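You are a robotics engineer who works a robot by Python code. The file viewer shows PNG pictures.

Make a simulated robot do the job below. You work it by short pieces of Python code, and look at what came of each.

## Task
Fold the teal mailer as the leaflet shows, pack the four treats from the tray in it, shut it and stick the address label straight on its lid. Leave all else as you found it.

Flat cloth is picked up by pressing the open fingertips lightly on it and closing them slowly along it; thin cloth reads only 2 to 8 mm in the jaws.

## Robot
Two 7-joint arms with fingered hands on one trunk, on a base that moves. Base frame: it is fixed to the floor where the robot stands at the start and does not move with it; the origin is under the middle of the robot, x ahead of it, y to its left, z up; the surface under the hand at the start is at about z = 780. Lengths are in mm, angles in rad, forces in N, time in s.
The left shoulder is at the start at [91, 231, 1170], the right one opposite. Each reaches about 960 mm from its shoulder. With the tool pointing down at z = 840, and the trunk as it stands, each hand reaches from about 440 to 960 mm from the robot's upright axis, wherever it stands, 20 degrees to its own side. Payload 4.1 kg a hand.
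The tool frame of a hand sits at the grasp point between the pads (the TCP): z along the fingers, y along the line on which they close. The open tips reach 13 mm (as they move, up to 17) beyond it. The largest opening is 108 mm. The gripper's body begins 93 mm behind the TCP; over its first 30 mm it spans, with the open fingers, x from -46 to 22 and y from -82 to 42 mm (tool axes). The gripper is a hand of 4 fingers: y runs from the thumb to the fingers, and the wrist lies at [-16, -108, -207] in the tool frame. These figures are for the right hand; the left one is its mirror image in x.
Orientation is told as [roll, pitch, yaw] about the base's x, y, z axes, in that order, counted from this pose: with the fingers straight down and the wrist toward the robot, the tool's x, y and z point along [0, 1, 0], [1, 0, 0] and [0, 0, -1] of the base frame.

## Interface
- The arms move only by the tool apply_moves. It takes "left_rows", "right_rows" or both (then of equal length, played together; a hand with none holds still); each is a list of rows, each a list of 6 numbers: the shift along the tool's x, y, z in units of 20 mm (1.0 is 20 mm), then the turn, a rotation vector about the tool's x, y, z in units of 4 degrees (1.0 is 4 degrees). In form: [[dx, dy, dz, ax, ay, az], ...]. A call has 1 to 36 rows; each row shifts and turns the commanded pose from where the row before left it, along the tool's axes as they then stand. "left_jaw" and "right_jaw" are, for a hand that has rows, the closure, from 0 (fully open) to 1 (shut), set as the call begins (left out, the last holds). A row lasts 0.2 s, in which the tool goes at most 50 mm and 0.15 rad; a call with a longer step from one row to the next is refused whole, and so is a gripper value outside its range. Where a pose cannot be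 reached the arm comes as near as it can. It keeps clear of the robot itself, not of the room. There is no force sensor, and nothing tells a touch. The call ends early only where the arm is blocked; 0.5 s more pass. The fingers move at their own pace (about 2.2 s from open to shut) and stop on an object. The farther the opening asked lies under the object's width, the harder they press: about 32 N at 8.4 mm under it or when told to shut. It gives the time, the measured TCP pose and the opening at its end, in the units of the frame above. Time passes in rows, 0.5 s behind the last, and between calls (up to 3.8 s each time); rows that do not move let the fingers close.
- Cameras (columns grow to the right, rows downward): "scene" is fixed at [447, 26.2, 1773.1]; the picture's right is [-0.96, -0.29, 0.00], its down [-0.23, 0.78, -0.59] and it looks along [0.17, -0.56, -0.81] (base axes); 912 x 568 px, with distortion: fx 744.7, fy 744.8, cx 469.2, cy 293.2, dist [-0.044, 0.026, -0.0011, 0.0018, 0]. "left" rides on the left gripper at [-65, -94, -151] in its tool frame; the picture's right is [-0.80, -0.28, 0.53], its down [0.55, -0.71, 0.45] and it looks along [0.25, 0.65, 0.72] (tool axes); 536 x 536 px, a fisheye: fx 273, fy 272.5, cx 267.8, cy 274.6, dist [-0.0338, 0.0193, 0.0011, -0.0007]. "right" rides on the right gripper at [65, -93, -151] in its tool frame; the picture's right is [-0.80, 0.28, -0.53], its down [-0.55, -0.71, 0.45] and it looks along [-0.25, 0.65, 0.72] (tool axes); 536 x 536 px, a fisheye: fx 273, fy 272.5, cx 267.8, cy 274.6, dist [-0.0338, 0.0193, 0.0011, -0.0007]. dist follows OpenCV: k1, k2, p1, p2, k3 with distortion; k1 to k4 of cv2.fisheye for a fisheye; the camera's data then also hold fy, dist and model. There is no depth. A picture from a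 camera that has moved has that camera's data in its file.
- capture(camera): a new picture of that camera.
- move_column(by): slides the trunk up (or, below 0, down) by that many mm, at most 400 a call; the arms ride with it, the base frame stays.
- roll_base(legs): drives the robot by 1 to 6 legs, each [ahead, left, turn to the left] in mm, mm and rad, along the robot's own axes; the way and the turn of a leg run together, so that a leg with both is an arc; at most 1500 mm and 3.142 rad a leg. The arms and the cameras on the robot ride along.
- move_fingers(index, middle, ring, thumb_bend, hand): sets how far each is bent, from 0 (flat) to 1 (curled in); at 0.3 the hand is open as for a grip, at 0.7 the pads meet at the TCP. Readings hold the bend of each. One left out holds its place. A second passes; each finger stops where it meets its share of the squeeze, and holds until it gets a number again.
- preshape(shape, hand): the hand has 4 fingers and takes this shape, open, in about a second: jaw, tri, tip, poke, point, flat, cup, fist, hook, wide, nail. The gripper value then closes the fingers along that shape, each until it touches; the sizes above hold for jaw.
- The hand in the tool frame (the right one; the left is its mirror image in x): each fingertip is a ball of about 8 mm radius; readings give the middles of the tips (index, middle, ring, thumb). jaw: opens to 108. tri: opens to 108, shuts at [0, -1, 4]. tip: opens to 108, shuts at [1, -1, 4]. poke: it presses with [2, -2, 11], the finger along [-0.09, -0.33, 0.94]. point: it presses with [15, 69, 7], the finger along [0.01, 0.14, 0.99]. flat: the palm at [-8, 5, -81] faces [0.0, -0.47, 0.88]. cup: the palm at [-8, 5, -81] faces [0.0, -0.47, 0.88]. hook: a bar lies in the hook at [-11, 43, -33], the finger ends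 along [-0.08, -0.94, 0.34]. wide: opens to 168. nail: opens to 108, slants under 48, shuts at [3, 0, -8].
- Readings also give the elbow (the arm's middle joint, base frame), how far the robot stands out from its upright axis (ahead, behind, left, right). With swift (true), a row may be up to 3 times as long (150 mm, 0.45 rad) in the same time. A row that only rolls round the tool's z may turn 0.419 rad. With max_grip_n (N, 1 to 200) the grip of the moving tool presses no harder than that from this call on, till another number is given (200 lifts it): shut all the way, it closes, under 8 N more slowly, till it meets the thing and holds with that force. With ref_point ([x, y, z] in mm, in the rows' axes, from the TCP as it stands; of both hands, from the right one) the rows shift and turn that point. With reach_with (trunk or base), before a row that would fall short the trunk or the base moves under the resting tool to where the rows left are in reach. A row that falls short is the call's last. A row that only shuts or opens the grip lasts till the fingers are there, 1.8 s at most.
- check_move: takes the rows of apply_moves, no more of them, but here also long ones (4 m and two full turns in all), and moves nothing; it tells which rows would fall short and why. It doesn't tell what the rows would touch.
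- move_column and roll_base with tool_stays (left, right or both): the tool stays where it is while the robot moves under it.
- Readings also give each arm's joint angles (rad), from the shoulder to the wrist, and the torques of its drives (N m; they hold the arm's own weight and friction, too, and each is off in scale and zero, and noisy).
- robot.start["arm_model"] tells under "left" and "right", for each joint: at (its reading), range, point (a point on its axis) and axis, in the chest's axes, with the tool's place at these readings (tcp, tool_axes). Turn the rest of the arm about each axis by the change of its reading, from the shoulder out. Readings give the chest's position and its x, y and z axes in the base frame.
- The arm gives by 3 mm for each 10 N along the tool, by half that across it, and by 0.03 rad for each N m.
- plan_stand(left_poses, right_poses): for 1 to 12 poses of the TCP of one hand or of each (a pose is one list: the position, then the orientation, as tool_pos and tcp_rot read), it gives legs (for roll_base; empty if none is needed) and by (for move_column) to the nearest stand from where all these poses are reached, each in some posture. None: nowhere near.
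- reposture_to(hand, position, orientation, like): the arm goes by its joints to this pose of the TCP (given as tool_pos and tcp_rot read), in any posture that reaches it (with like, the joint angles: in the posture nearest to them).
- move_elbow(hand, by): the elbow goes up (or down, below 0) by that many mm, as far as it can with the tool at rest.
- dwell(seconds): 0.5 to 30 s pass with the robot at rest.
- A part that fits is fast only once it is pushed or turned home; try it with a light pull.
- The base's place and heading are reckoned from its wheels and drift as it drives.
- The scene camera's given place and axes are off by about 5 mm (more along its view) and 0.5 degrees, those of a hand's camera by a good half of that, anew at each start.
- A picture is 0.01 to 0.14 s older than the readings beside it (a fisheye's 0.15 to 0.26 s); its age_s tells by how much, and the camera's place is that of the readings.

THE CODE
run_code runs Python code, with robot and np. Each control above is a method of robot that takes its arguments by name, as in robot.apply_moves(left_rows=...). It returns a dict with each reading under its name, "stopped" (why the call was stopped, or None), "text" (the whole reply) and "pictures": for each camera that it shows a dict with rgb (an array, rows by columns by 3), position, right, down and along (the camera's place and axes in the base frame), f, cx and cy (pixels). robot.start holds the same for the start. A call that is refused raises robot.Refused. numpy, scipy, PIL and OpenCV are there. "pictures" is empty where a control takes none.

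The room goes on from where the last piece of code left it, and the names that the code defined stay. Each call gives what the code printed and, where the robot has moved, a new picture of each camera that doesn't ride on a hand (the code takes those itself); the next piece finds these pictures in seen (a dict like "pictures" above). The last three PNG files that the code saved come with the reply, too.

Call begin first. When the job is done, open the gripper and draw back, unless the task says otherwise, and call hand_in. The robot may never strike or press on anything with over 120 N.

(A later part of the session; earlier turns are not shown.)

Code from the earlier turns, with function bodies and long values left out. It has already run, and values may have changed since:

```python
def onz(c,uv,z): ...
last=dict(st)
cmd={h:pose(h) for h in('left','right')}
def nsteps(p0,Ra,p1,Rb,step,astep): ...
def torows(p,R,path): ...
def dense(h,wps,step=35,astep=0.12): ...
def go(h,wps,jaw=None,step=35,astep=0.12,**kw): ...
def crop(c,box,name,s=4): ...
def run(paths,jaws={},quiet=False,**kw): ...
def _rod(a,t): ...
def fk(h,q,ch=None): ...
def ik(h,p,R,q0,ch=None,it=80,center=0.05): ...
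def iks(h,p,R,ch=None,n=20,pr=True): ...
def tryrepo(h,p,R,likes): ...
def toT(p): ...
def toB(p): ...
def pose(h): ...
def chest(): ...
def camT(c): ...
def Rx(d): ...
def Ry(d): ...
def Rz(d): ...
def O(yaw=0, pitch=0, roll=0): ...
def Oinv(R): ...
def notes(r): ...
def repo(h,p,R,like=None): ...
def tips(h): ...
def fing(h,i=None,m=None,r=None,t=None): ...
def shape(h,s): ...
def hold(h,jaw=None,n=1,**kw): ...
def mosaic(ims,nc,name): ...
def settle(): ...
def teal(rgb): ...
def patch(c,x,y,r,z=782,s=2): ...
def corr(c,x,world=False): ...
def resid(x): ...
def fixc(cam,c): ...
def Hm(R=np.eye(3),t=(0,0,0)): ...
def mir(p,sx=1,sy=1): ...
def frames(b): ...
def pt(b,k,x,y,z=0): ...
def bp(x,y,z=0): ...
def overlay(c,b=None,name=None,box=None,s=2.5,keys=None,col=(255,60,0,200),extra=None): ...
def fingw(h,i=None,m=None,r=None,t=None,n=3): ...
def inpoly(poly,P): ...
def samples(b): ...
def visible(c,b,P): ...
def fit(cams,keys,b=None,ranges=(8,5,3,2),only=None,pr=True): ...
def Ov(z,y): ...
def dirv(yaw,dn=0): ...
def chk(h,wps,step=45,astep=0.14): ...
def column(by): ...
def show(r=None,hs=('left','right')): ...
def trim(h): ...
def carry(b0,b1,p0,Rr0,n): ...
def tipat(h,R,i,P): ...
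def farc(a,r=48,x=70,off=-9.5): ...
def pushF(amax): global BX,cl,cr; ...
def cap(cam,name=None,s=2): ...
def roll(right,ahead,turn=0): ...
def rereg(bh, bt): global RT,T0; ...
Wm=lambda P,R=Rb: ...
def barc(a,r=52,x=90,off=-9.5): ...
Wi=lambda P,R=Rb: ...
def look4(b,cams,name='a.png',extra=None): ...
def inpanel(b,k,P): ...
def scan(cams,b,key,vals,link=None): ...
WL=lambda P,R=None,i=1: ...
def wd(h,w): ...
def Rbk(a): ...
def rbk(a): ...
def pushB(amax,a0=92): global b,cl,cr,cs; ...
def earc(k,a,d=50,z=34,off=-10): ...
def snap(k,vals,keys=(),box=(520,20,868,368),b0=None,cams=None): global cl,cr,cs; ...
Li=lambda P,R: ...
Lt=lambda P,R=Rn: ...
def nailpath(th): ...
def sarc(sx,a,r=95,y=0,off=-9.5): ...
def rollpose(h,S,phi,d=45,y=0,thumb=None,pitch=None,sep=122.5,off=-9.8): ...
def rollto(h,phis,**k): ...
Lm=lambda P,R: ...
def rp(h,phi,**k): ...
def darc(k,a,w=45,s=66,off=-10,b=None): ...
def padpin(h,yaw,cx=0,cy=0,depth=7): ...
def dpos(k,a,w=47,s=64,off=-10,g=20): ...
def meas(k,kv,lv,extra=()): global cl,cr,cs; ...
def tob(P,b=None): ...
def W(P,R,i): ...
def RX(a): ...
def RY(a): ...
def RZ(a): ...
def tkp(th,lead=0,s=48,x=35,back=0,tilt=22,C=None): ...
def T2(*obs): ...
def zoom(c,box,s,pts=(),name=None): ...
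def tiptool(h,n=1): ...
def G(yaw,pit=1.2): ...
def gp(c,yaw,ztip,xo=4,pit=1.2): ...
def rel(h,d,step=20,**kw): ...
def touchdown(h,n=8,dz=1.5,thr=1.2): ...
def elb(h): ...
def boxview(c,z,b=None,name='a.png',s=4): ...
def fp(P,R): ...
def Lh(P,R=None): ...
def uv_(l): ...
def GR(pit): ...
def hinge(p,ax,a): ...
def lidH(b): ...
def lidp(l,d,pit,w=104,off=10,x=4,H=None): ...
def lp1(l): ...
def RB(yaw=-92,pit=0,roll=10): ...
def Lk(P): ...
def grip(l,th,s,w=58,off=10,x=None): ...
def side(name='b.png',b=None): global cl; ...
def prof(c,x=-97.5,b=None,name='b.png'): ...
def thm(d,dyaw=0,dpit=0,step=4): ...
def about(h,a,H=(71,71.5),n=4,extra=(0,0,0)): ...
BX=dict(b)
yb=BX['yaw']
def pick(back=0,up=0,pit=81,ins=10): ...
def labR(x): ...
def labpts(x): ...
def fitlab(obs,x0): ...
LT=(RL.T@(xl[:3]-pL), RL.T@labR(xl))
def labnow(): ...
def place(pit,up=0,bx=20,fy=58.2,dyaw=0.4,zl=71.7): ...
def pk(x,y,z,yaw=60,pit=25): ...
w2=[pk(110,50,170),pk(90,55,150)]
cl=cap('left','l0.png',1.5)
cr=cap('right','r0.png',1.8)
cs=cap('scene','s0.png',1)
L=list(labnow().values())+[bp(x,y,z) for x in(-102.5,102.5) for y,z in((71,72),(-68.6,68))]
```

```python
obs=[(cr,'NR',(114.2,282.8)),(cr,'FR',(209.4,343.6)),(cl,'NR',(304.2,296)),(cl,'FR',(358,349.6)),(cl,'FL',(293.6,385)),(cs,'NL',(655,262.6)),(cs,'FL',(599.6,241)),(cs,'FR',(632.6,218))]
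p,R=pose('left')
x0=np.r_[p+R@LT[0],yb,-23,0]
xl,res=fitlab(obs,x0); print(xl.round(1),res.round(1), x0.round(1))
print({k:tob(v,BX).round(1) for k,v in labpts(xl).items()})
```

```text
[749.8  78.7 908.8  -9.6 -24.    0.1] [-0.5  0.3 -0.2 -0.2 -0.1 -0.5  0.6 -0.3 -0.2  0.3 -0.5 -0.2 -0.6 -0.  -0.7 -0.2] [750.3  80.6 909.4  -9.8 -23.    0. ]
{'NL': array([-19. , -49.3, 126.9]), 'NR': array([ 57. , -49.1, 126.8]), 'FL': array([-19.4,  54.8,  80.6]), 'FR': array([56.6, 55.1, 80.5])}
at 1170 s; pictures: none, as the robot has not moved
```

```python
LT=(R.T@(xl[:3]-p), R.T@labR(xl))
go('left',[place(72,6,bx=19.5,dyaw=0.1)],step=3)
trim('left')
print({k:tob(v,BX).round(1) for k,v in labnow().items()})
go('left',[place(72,0,bx=19.5,dyaw=0.1)],step=2)
print({k:tob(v,BX).round(1) for k,v in labnow().items()})
def look3():
    global cl,cr,cs
    cl=cap('left','l0.png',1); cr=cap('right','r0.png',1); cs=cap('scene','s0.png',1)
    L=list(labnow().values())
    zoom(cr,(50,210,260,440),5,L,'z1.png'); zoom(cl,(200,270,420,440),5,L,'z2.png')
    boxview(cs,71.5,BX,'z0.png',4)
look3()
```

```text
left: pos [754.9  89.8 900.9] err [-0.6 -1.6 -1.8] [-0.2 -0.   0.2] w 0.1 q [ 0.28 -0.01 -1.03  1.53  1.46  0.96 -1.44]
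{'NL': array([-17.1, -43.5, 124.4]), 'NR': array([ 58.9, -43.8, 124.2]), 'FL': array([-16.8,  60.6,  77.9]), 'FR': array([59.2, 60.2, 77.7])}
left: pos [756.1  94.  896. ] err [ 0.6  2.6 -0.7] [-0.3  0.1 -0.3] w 0.0 q [ 0.29 -0.01 -1.03  1.51  1.45  0.95 -1.42]
{'NL': array([-18.2, -43.3, 117.1]), 'NR': array([ 57.8, -43.6, 116.9]), 'FL': array([-17.9,  60.8,  70.6]), 'FR': array([58.1, 60.5, 70.4])}
at 1173 s; pictures: scene, z1.png, z2.png, z0.png
```

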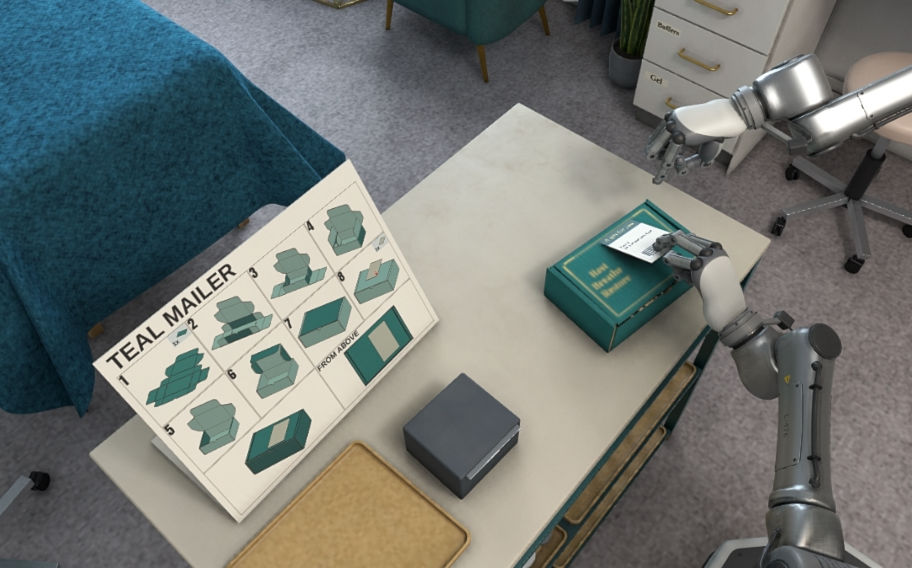

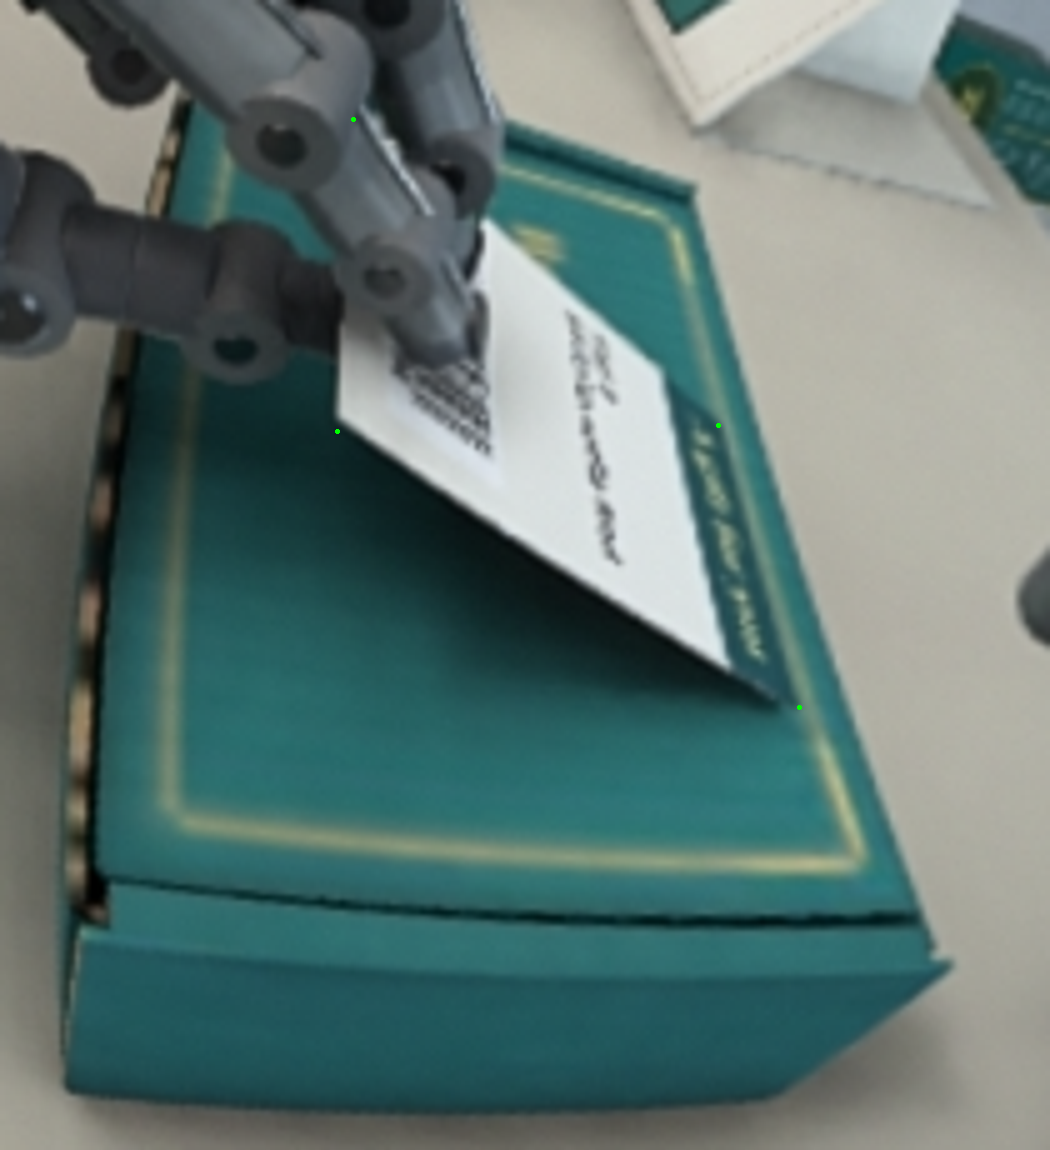

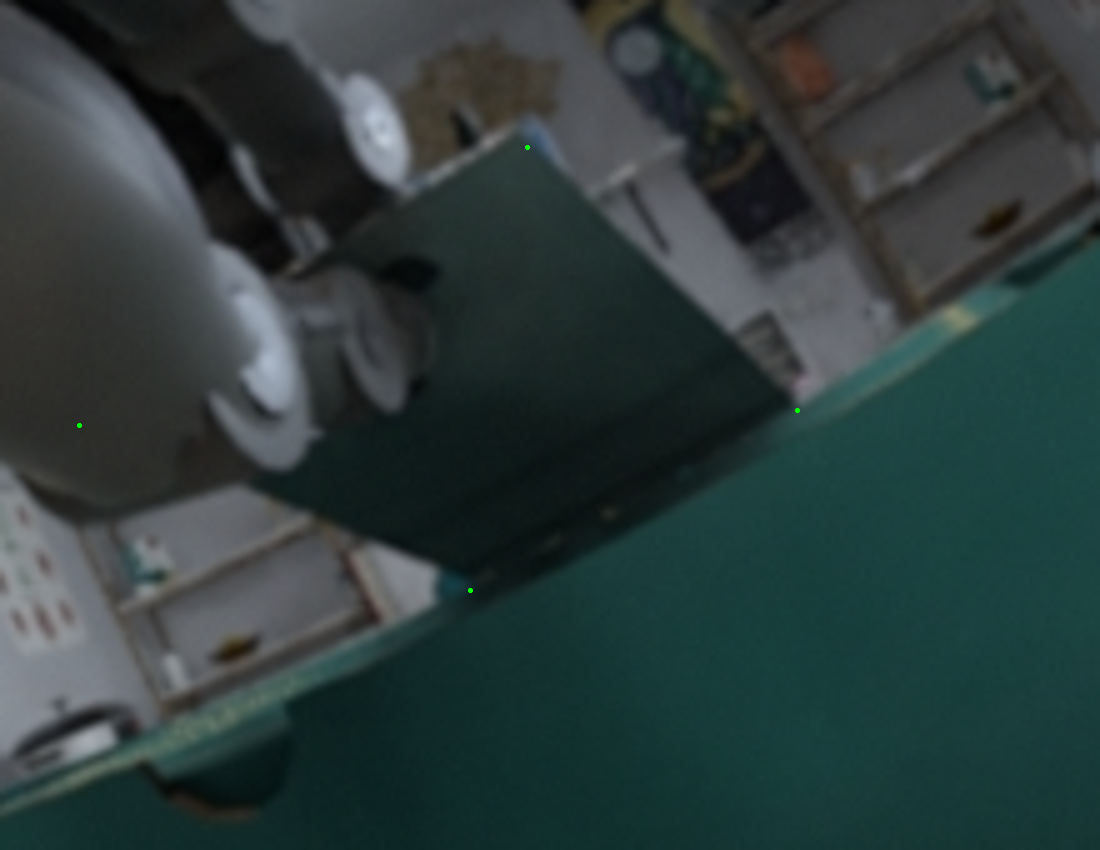

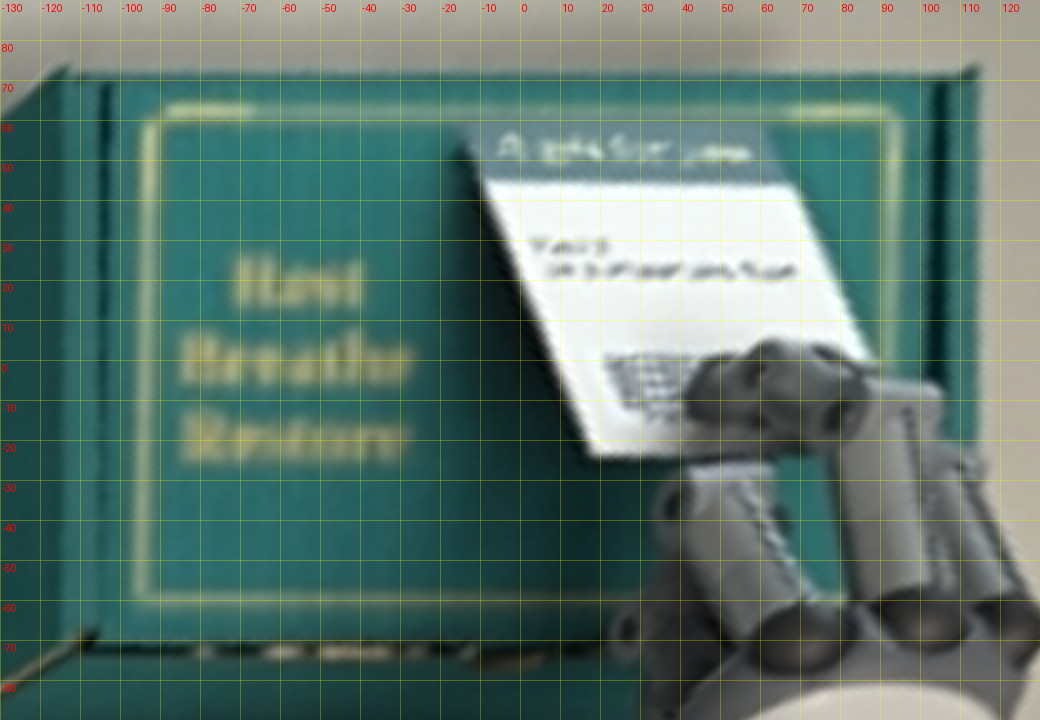

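```python
def onbx(c,uv,xb):
    a=tob(onz(c,uv,800),BX); q=tob(onz(c,uv,900),BX); t=(xb-a[0])/(q[0]-a[0]); return a+t*(q-a)
for uv in [(238,346),(238,384),(18,312),(18,355),(120,335),(330,355)]:
    print(uv, onbx(cr,(50+uv[0]/5,210+uv[1]/5),32).round(1))
print(tob(pose('left')[0],BX).round(1), [tob(t,BX).round(1) for t in tips('left')])
print({k:v for k,v in last.items() if 'bend' in k.lower() or 'finger' in k.lower()})
import inspect
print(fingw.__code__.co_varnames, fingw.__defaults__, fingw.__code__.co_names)
```

```text
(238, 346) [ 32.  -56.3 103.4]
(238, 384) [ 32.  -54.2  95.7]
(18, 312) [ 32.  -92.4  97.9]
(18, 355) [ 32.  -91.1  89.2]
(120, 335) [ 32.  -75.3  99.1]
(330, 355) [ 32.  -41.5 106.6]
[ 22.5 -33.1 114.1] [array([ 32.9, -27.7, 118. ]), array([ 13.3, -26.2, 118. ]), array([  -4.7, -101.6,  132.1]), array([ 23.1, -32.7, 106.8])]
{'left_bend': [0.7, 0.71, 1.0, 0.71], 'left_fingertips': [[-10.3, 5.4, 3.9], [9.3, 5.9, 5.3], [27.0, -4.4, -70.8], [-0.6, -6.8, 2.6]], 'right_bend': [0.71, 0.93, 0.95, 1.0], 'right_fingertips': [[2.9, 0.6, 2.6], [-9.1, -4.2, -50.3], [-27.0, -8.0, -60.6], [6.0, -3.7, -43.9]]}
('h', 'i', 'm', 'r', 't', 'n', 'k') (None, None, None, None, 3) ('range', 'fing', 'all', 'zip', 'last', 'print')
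at 1173 s; pictures: none, as the robot has not moved
```

```python
go('left',[place(74,-1,bx=19.3,fy=57,dyaw=0.2),place(77,-2.5,bx=19.3,fy=56.5,dyaw=0.2)],step=2,astep=1)
print({k:tob(v,BX).round(1) for k,v in labnow().items()})
look3()
```

```text
left: pos [753.3  88.4 887.1] err [-1.3  2.   1.3] [-0.  -0.2 -0.2] w 0.0 q [ 0.31 -0.02 -1.1   1.39  1.32  1.07 -1.26]
{'NL': array([-20. , -49.7, 107. ]), 'NR': array([ 56. , -49.7, 107.2]), 'FL': array([-19.9,  58.3,  70.4]), 'FR': array([56.1, 58.3, 70.6])}
at 1174 s; pictures: scene, z1.png, z2.png, z0.png
```

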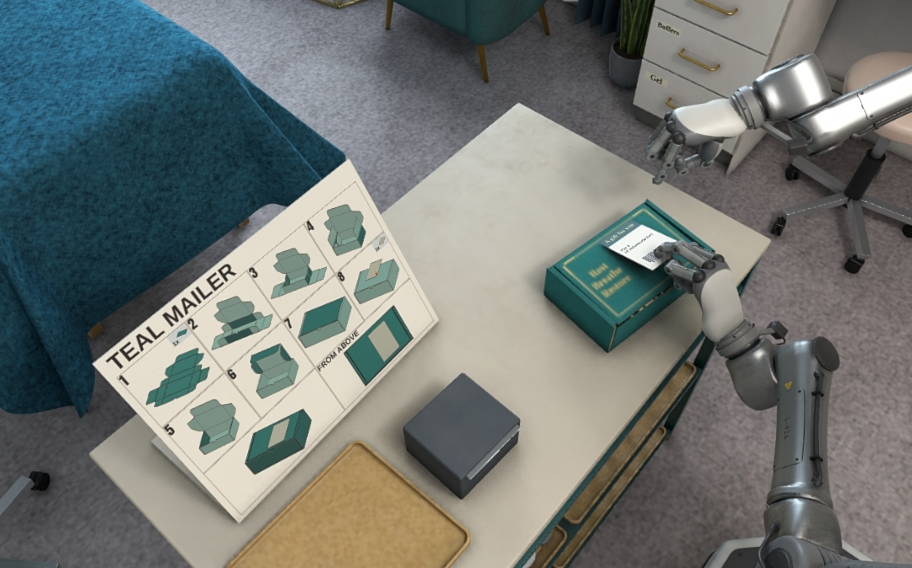

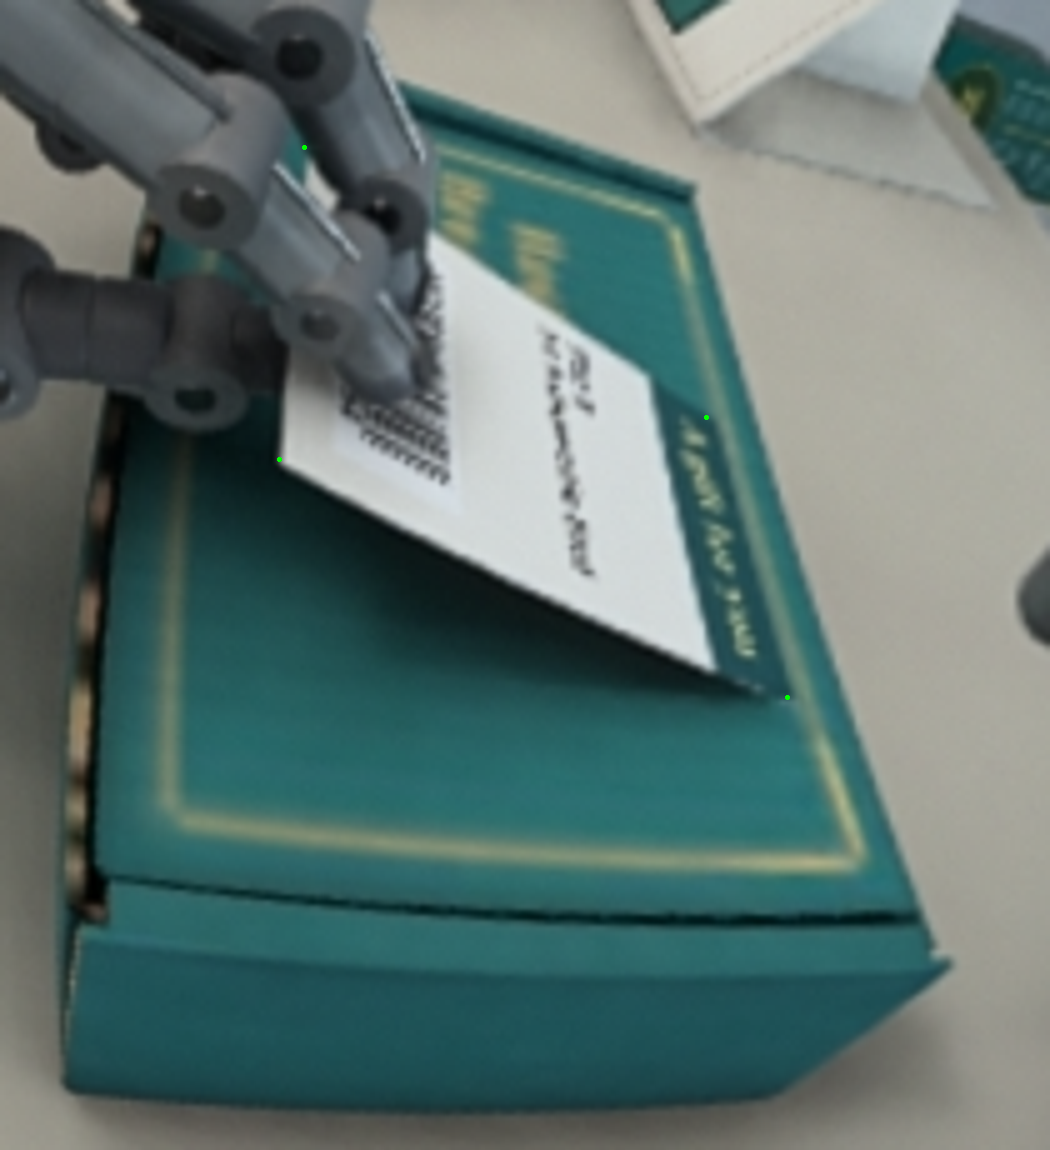

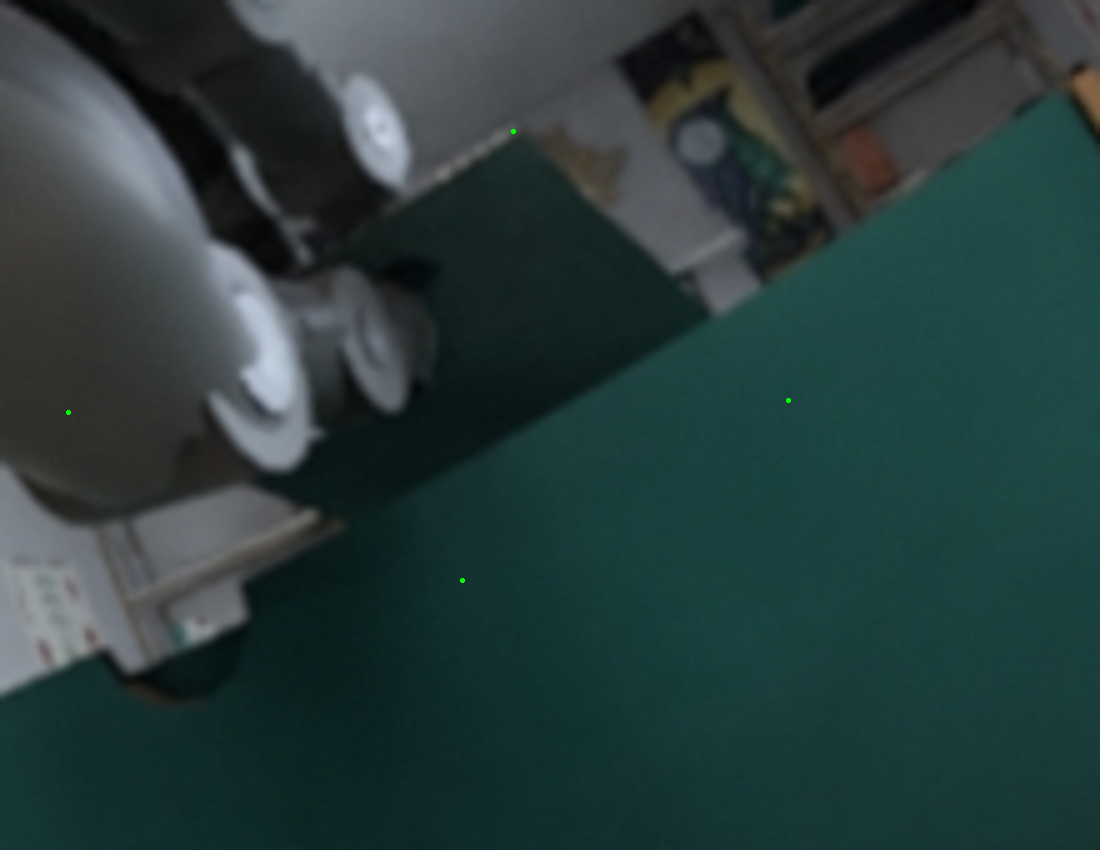

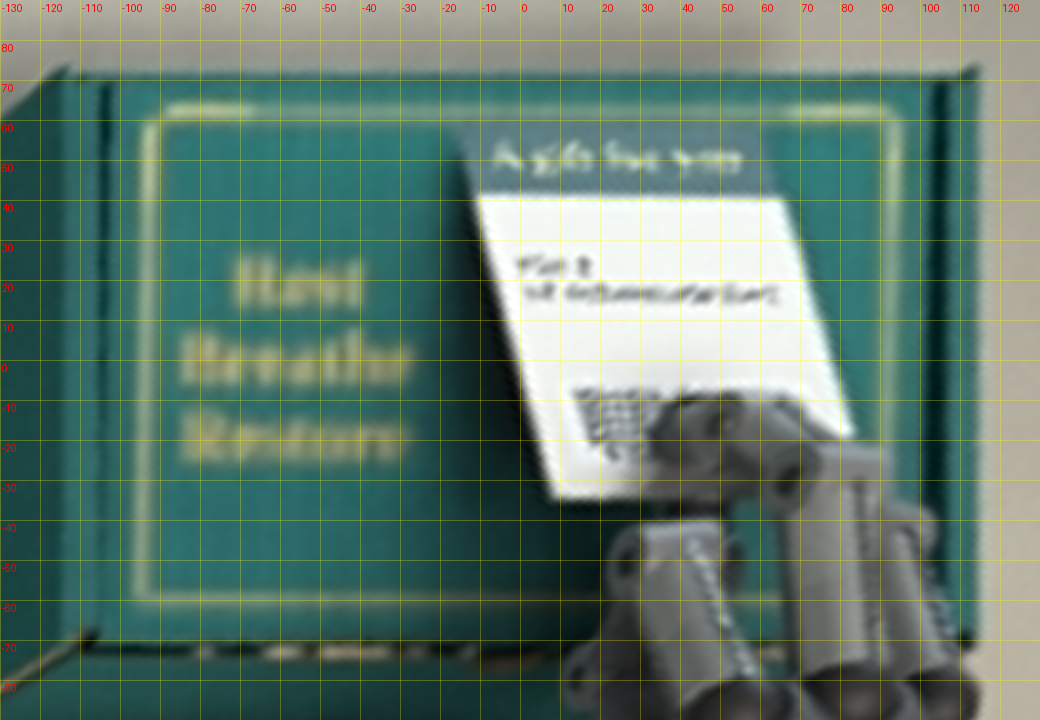

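```python
go('right',[pk(40,52,125),pk(20,52,100)],step=10)
trim('right')
print(tob(tips('right')[0],BX).round(1))
go('right',[pk(20,52,89)],step=3)
print(tob(tips('right')[0],BX).round(1))
cr=cap('right','r0.png',1.8); cs=cap('scene','s0.png',1)
zoom(cr,(150,240,350,400),5,list(labnow().values())+[tips('right')[0]],'z1.png')
zoom(cs,(520,130,780,380),4,[],'z0.png')
```

```text
right: pos [773.5 178.3 885.5] err [ 2.3 -1.1  1.5] [0.2 0.3 0.1] w 0.1 q [ 0.76  0.97 -1.3   1.65  0.44 -0.05  0.69]
[19.2 52.6 98.3]
right: pos [771.2 179.4 870.2] err [-0.  -0.  -2.8] [ 0.1 -0.3  0. ] w 0.1 q [ 0.75  0.94 -1.3   1.62  0.44 -0.05  0.67]
[20.  52.  86.1]
at 1179 s; pictures: scene, s0.png, z1.png, z0.png
```

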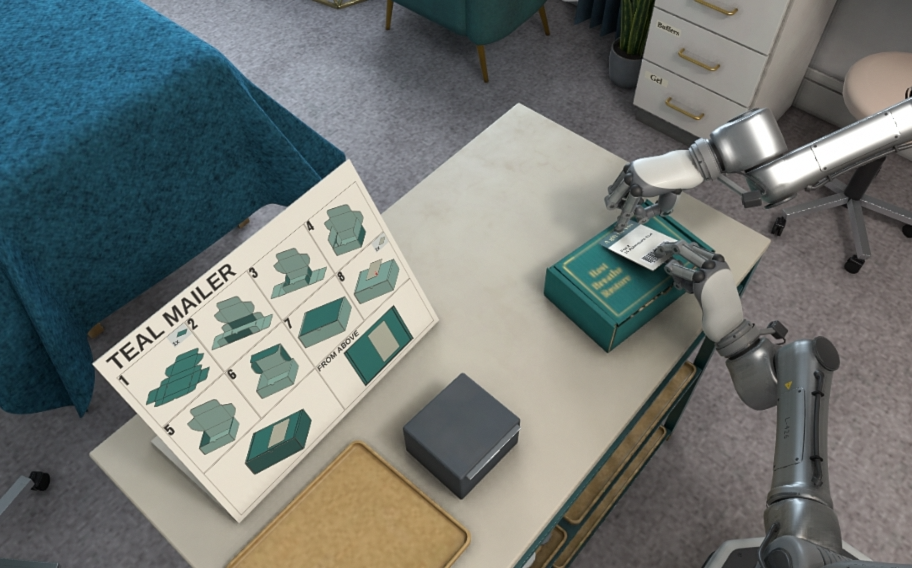

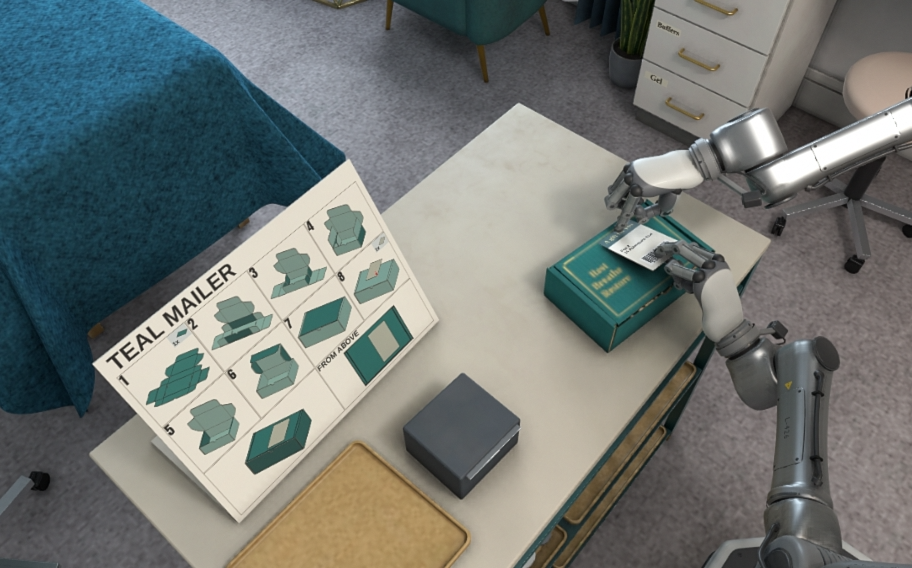

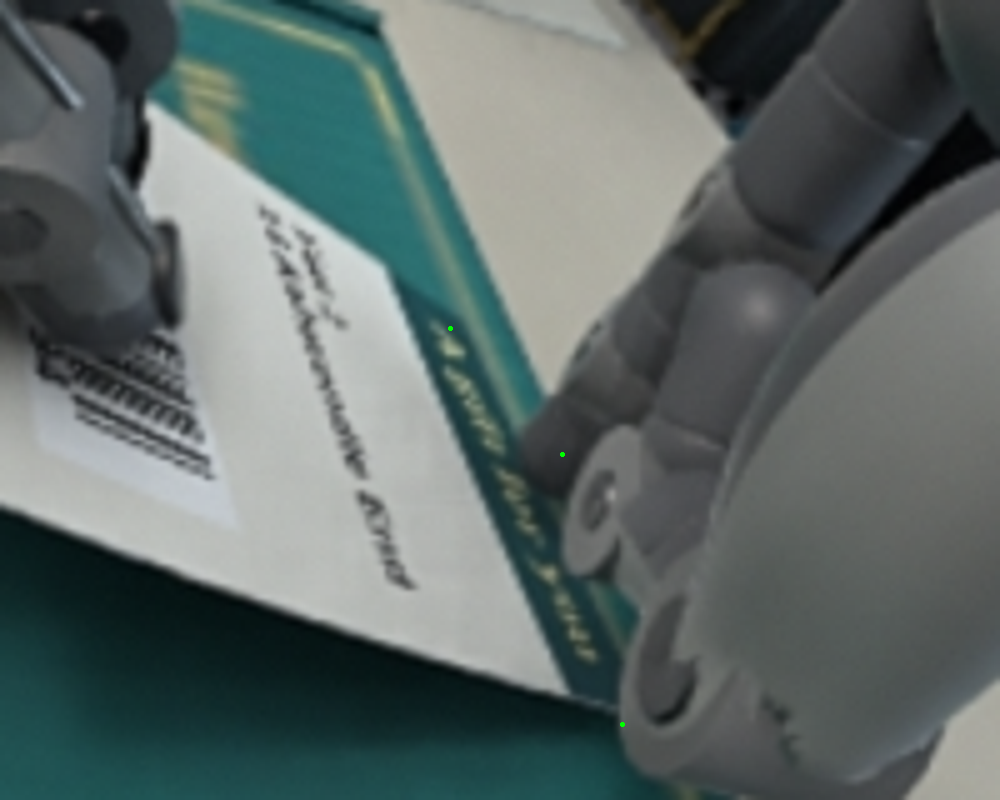

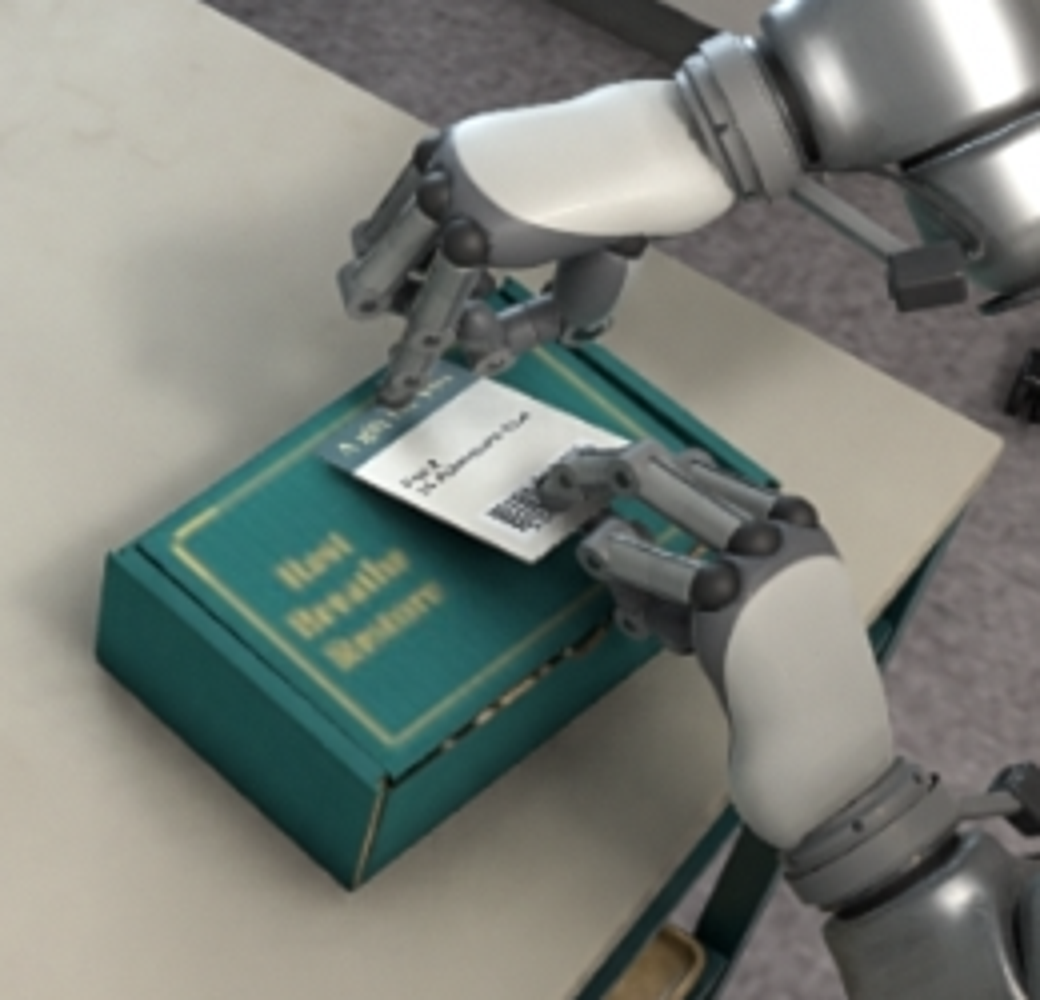

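```python
for z in (86,84,82,80.5):
    go('right',[pk(20,50.5,z)],step=2,quiet=True)
    print(z, tob(tips('right')[0],BX).round(1), tob(pose('right')[0],BX).round(1), last['right_bend'], tob(pose('left')[0],BX).round(1))
cr=cap('right','r0.png',1.8); cs=cap('scene','s0.png',1)
zoom(cr,(150,240,350,400),5,list(labnow().values())+[tips('right')[0]],'z1.png')
zoom(cs,(520,130,780,380),4,[],'z0.png')
```

```text
86 [19.1 49.8 84.8] [22.  51.5 87. ] [0.71, 0.93, 0.95, 1.0] [ 20.9 -39.1 105.2]
84 [17.6 49.7 81.7] [20.5 51.4 83.9] [0.71, 0.93, 0.95, 1.0] [ 20.8 -39.1 105.1]
82 [16.8 51.2 80.6] [21.  52.1 83.7] [0.71, 0.93, 0.95, 1.0] [ 20.9 -39.1 105.2]
80.5 [17.5 51.3 80.7] [21.5 51.7 83.3] [0.7, 0.93, 0.95, 1.0] [ 20.8 -39.1 105.2]
at 1182 s; pictures: scene, s0.png, z1.png, z0.png
```

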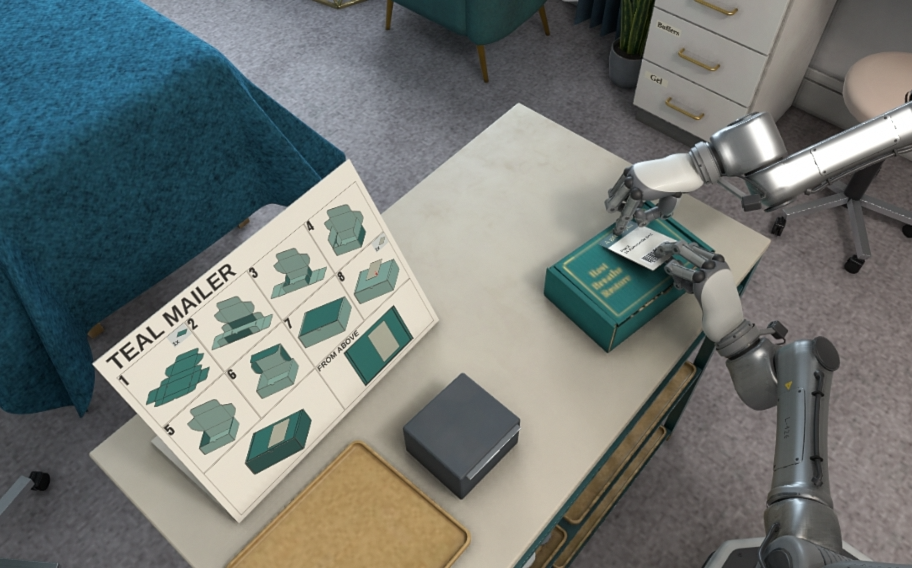

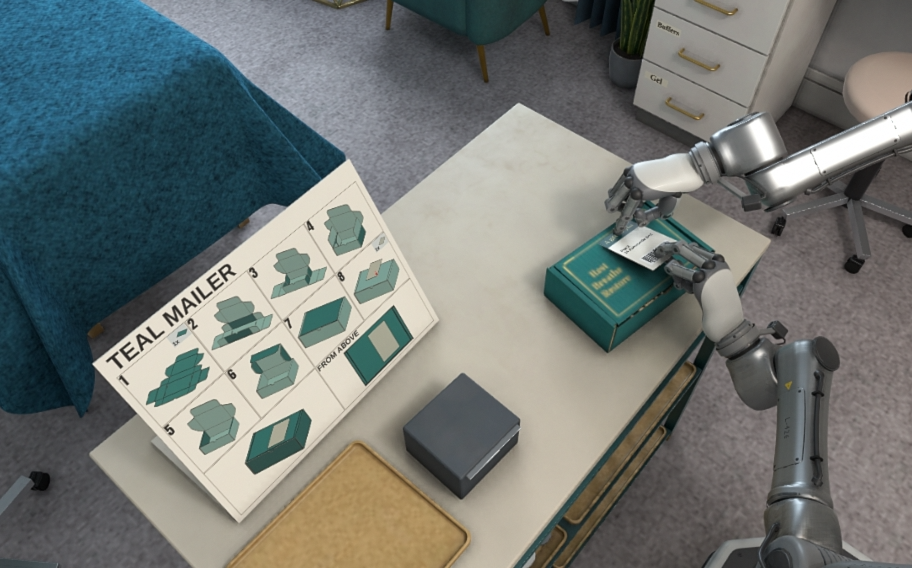

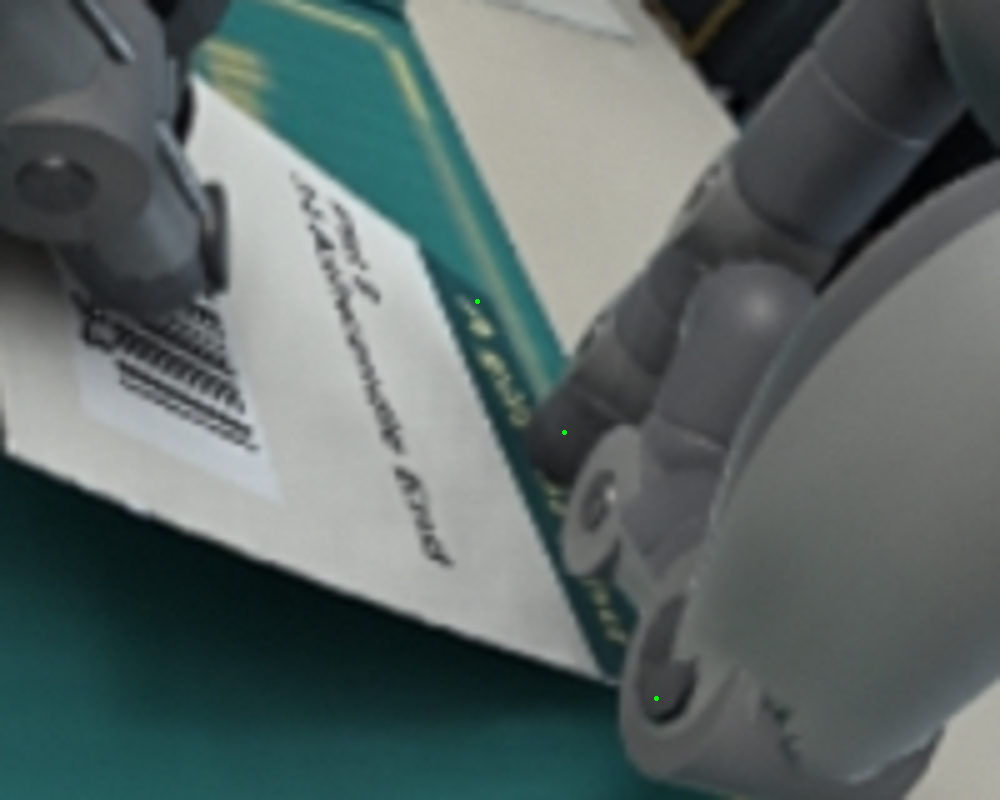

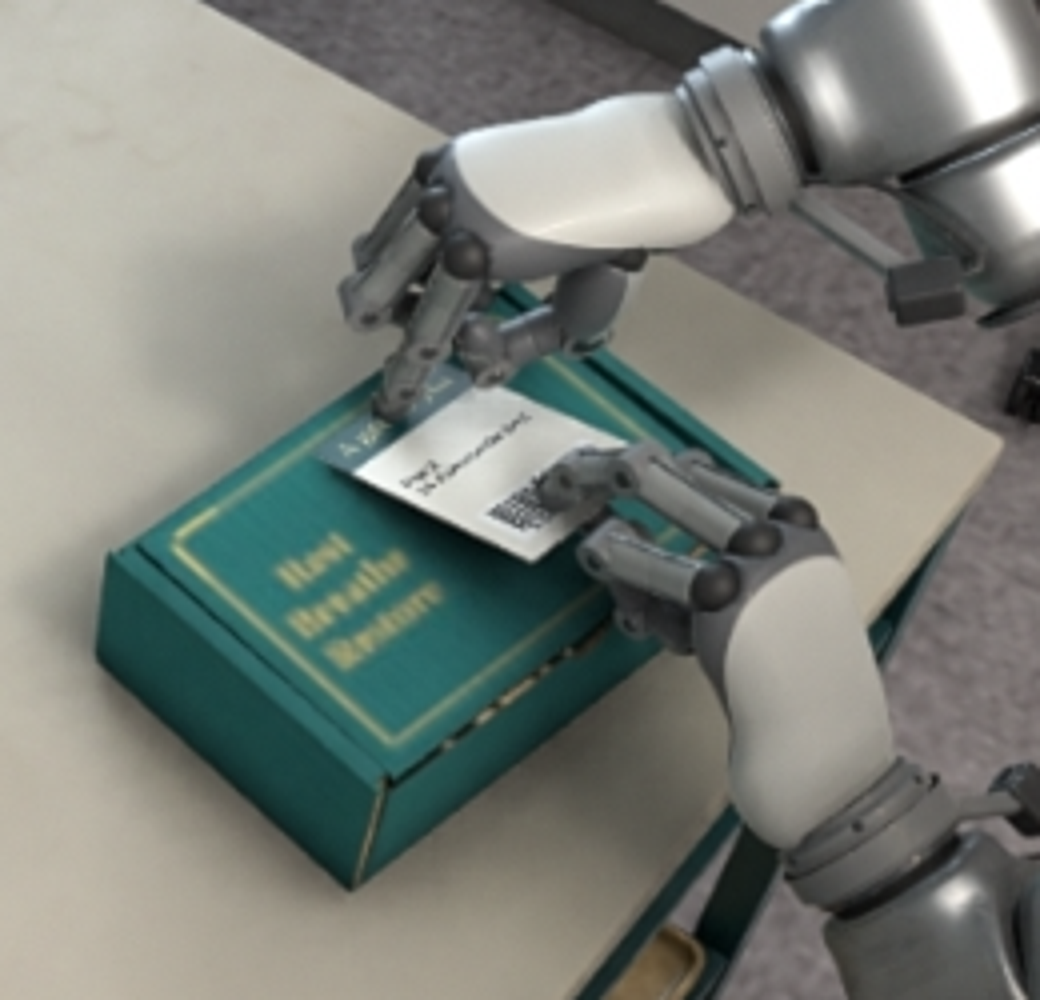

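```python
go('right',[pk(19,50.5,78.5)],step=2,quiet=True)
print(tob(tips('right')[0],BX).round(1), tob(pose('right')[0],BX).round(1), last['right_bend'])
r=robot.move_fingers(index=0.55,middle=0.55,thumb_bend=0.68,hand='left')
settle()
print(last['left_bend'],[tob(t,BX).round(1) for t in tips('left')])
cr=cap('right','r0.png',1.8); cs=cap('scene','s0.png',1)
zoom(cr,(60,200,330,420),4,list(labnow().values())+[tips('right')[0]],'z1.png')
boxview(cs,71.5,BX,'z0.png',4)
```

```text
[17.1 51.3 80.6] [21.1 51.7 83.2] [0.71, 0.93, 0.95, 1.0]
[0.58, 0.57, 1.0, 0.64] [array([ 30.4, -29.2, 126.5]), array([ 13. , -29.3, 128.5]), array([  -6. , -109.2,  116.8]), array([ 21.3, -40.2,  89.4])]
at 1185 s; pictures: scene, s0.png, z1.png, z0.png
```

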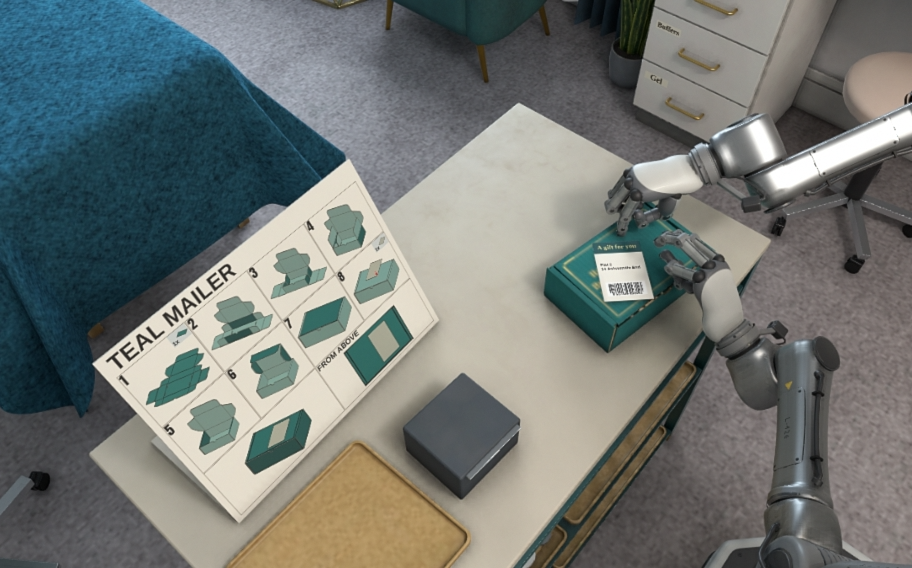

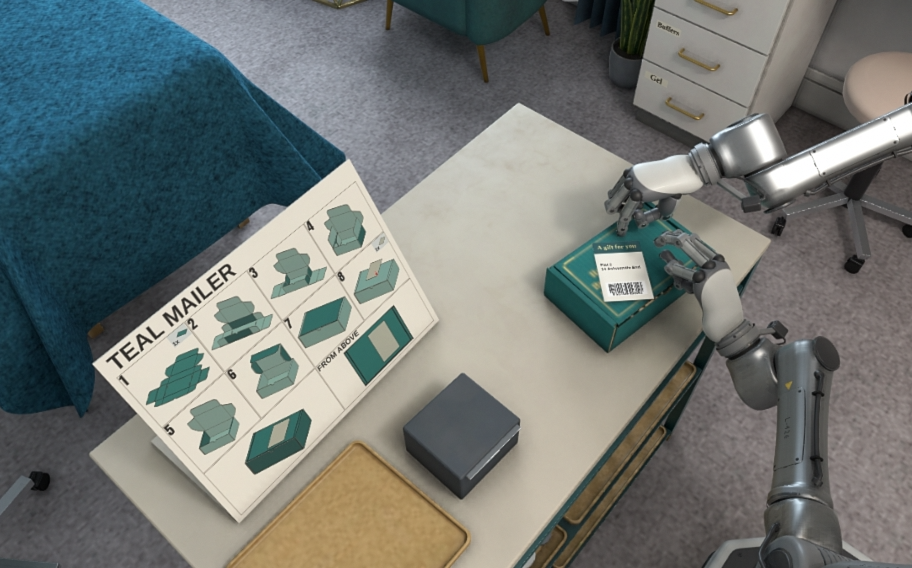

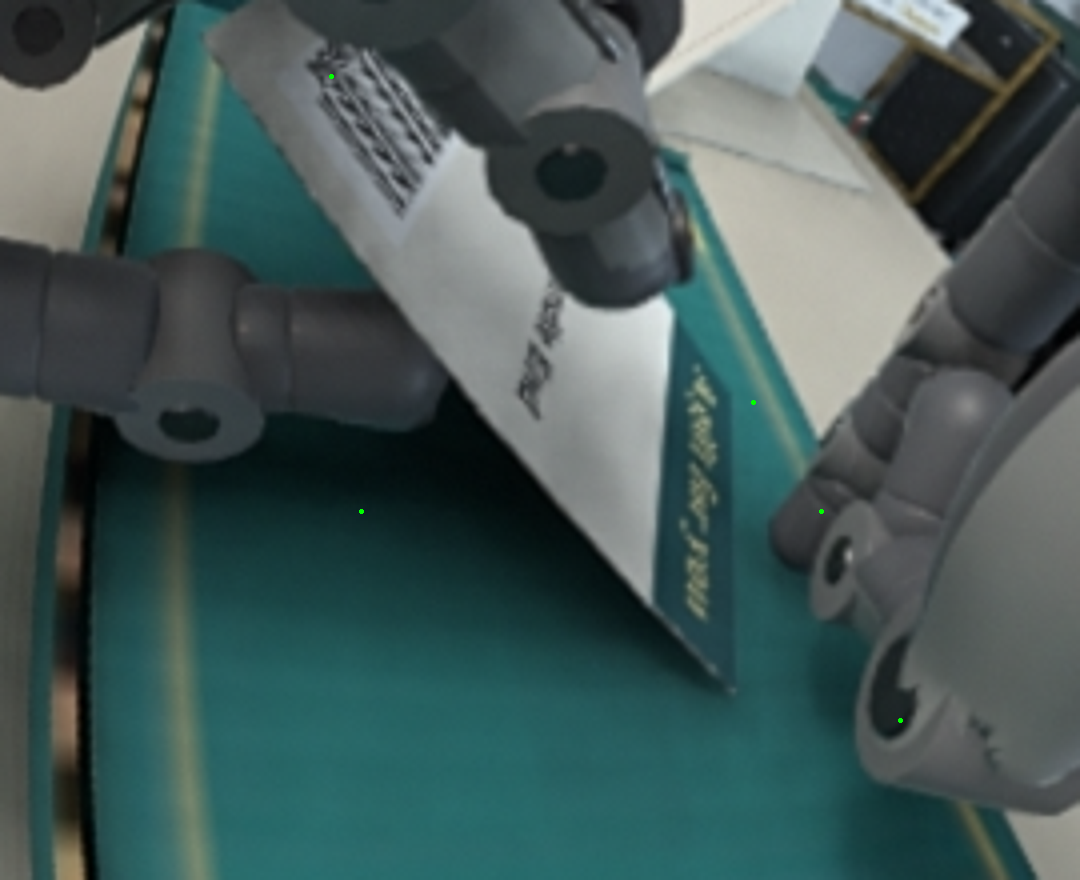

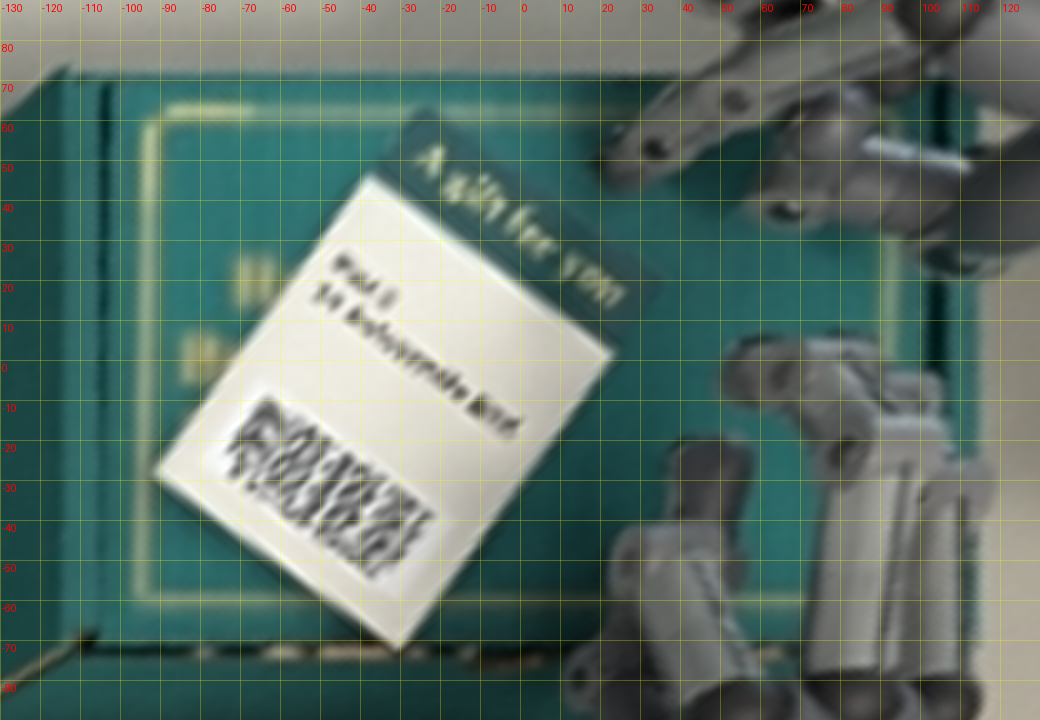

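```python
go('right',[pk(19,50.5,110)],step=5)
p,R=cmd['left']
go('left',[(p+bp(0,-45,8)-bp(0,0,0),R)],step=8)
cr=cap('right','r0.png',1.8); cs=cap('scene','s0.png',1); cl=cap('left','l0.png',1.8)
zoom(cr,(60,200,330,420),4,[],'z1.png')
boxview(cs,71.5,BX,'z0.png',4)
zoom(cl,(150,280,420,480),4,[],'z2.png')
```

```text
right: pos [768.3 176.8 892.7] err [-1.3  0.4 -1.1] [ 0.  -0.4  0. ] w 0.1 q [ 0.77  0.98 -1.3   1.69  0.44 -0.09  0.7 ]
left: pos [746.2  44.2 895. ] err [-0.8  2.1  1.2] [-0.1 -0.2 -0.1] w 17.4 q [ 0.22  0.03 -1.14  1.54  1.31  1.07 -1.34]
at 1189 s; pictures: scene, z1.png, z0.png, z2.png
```

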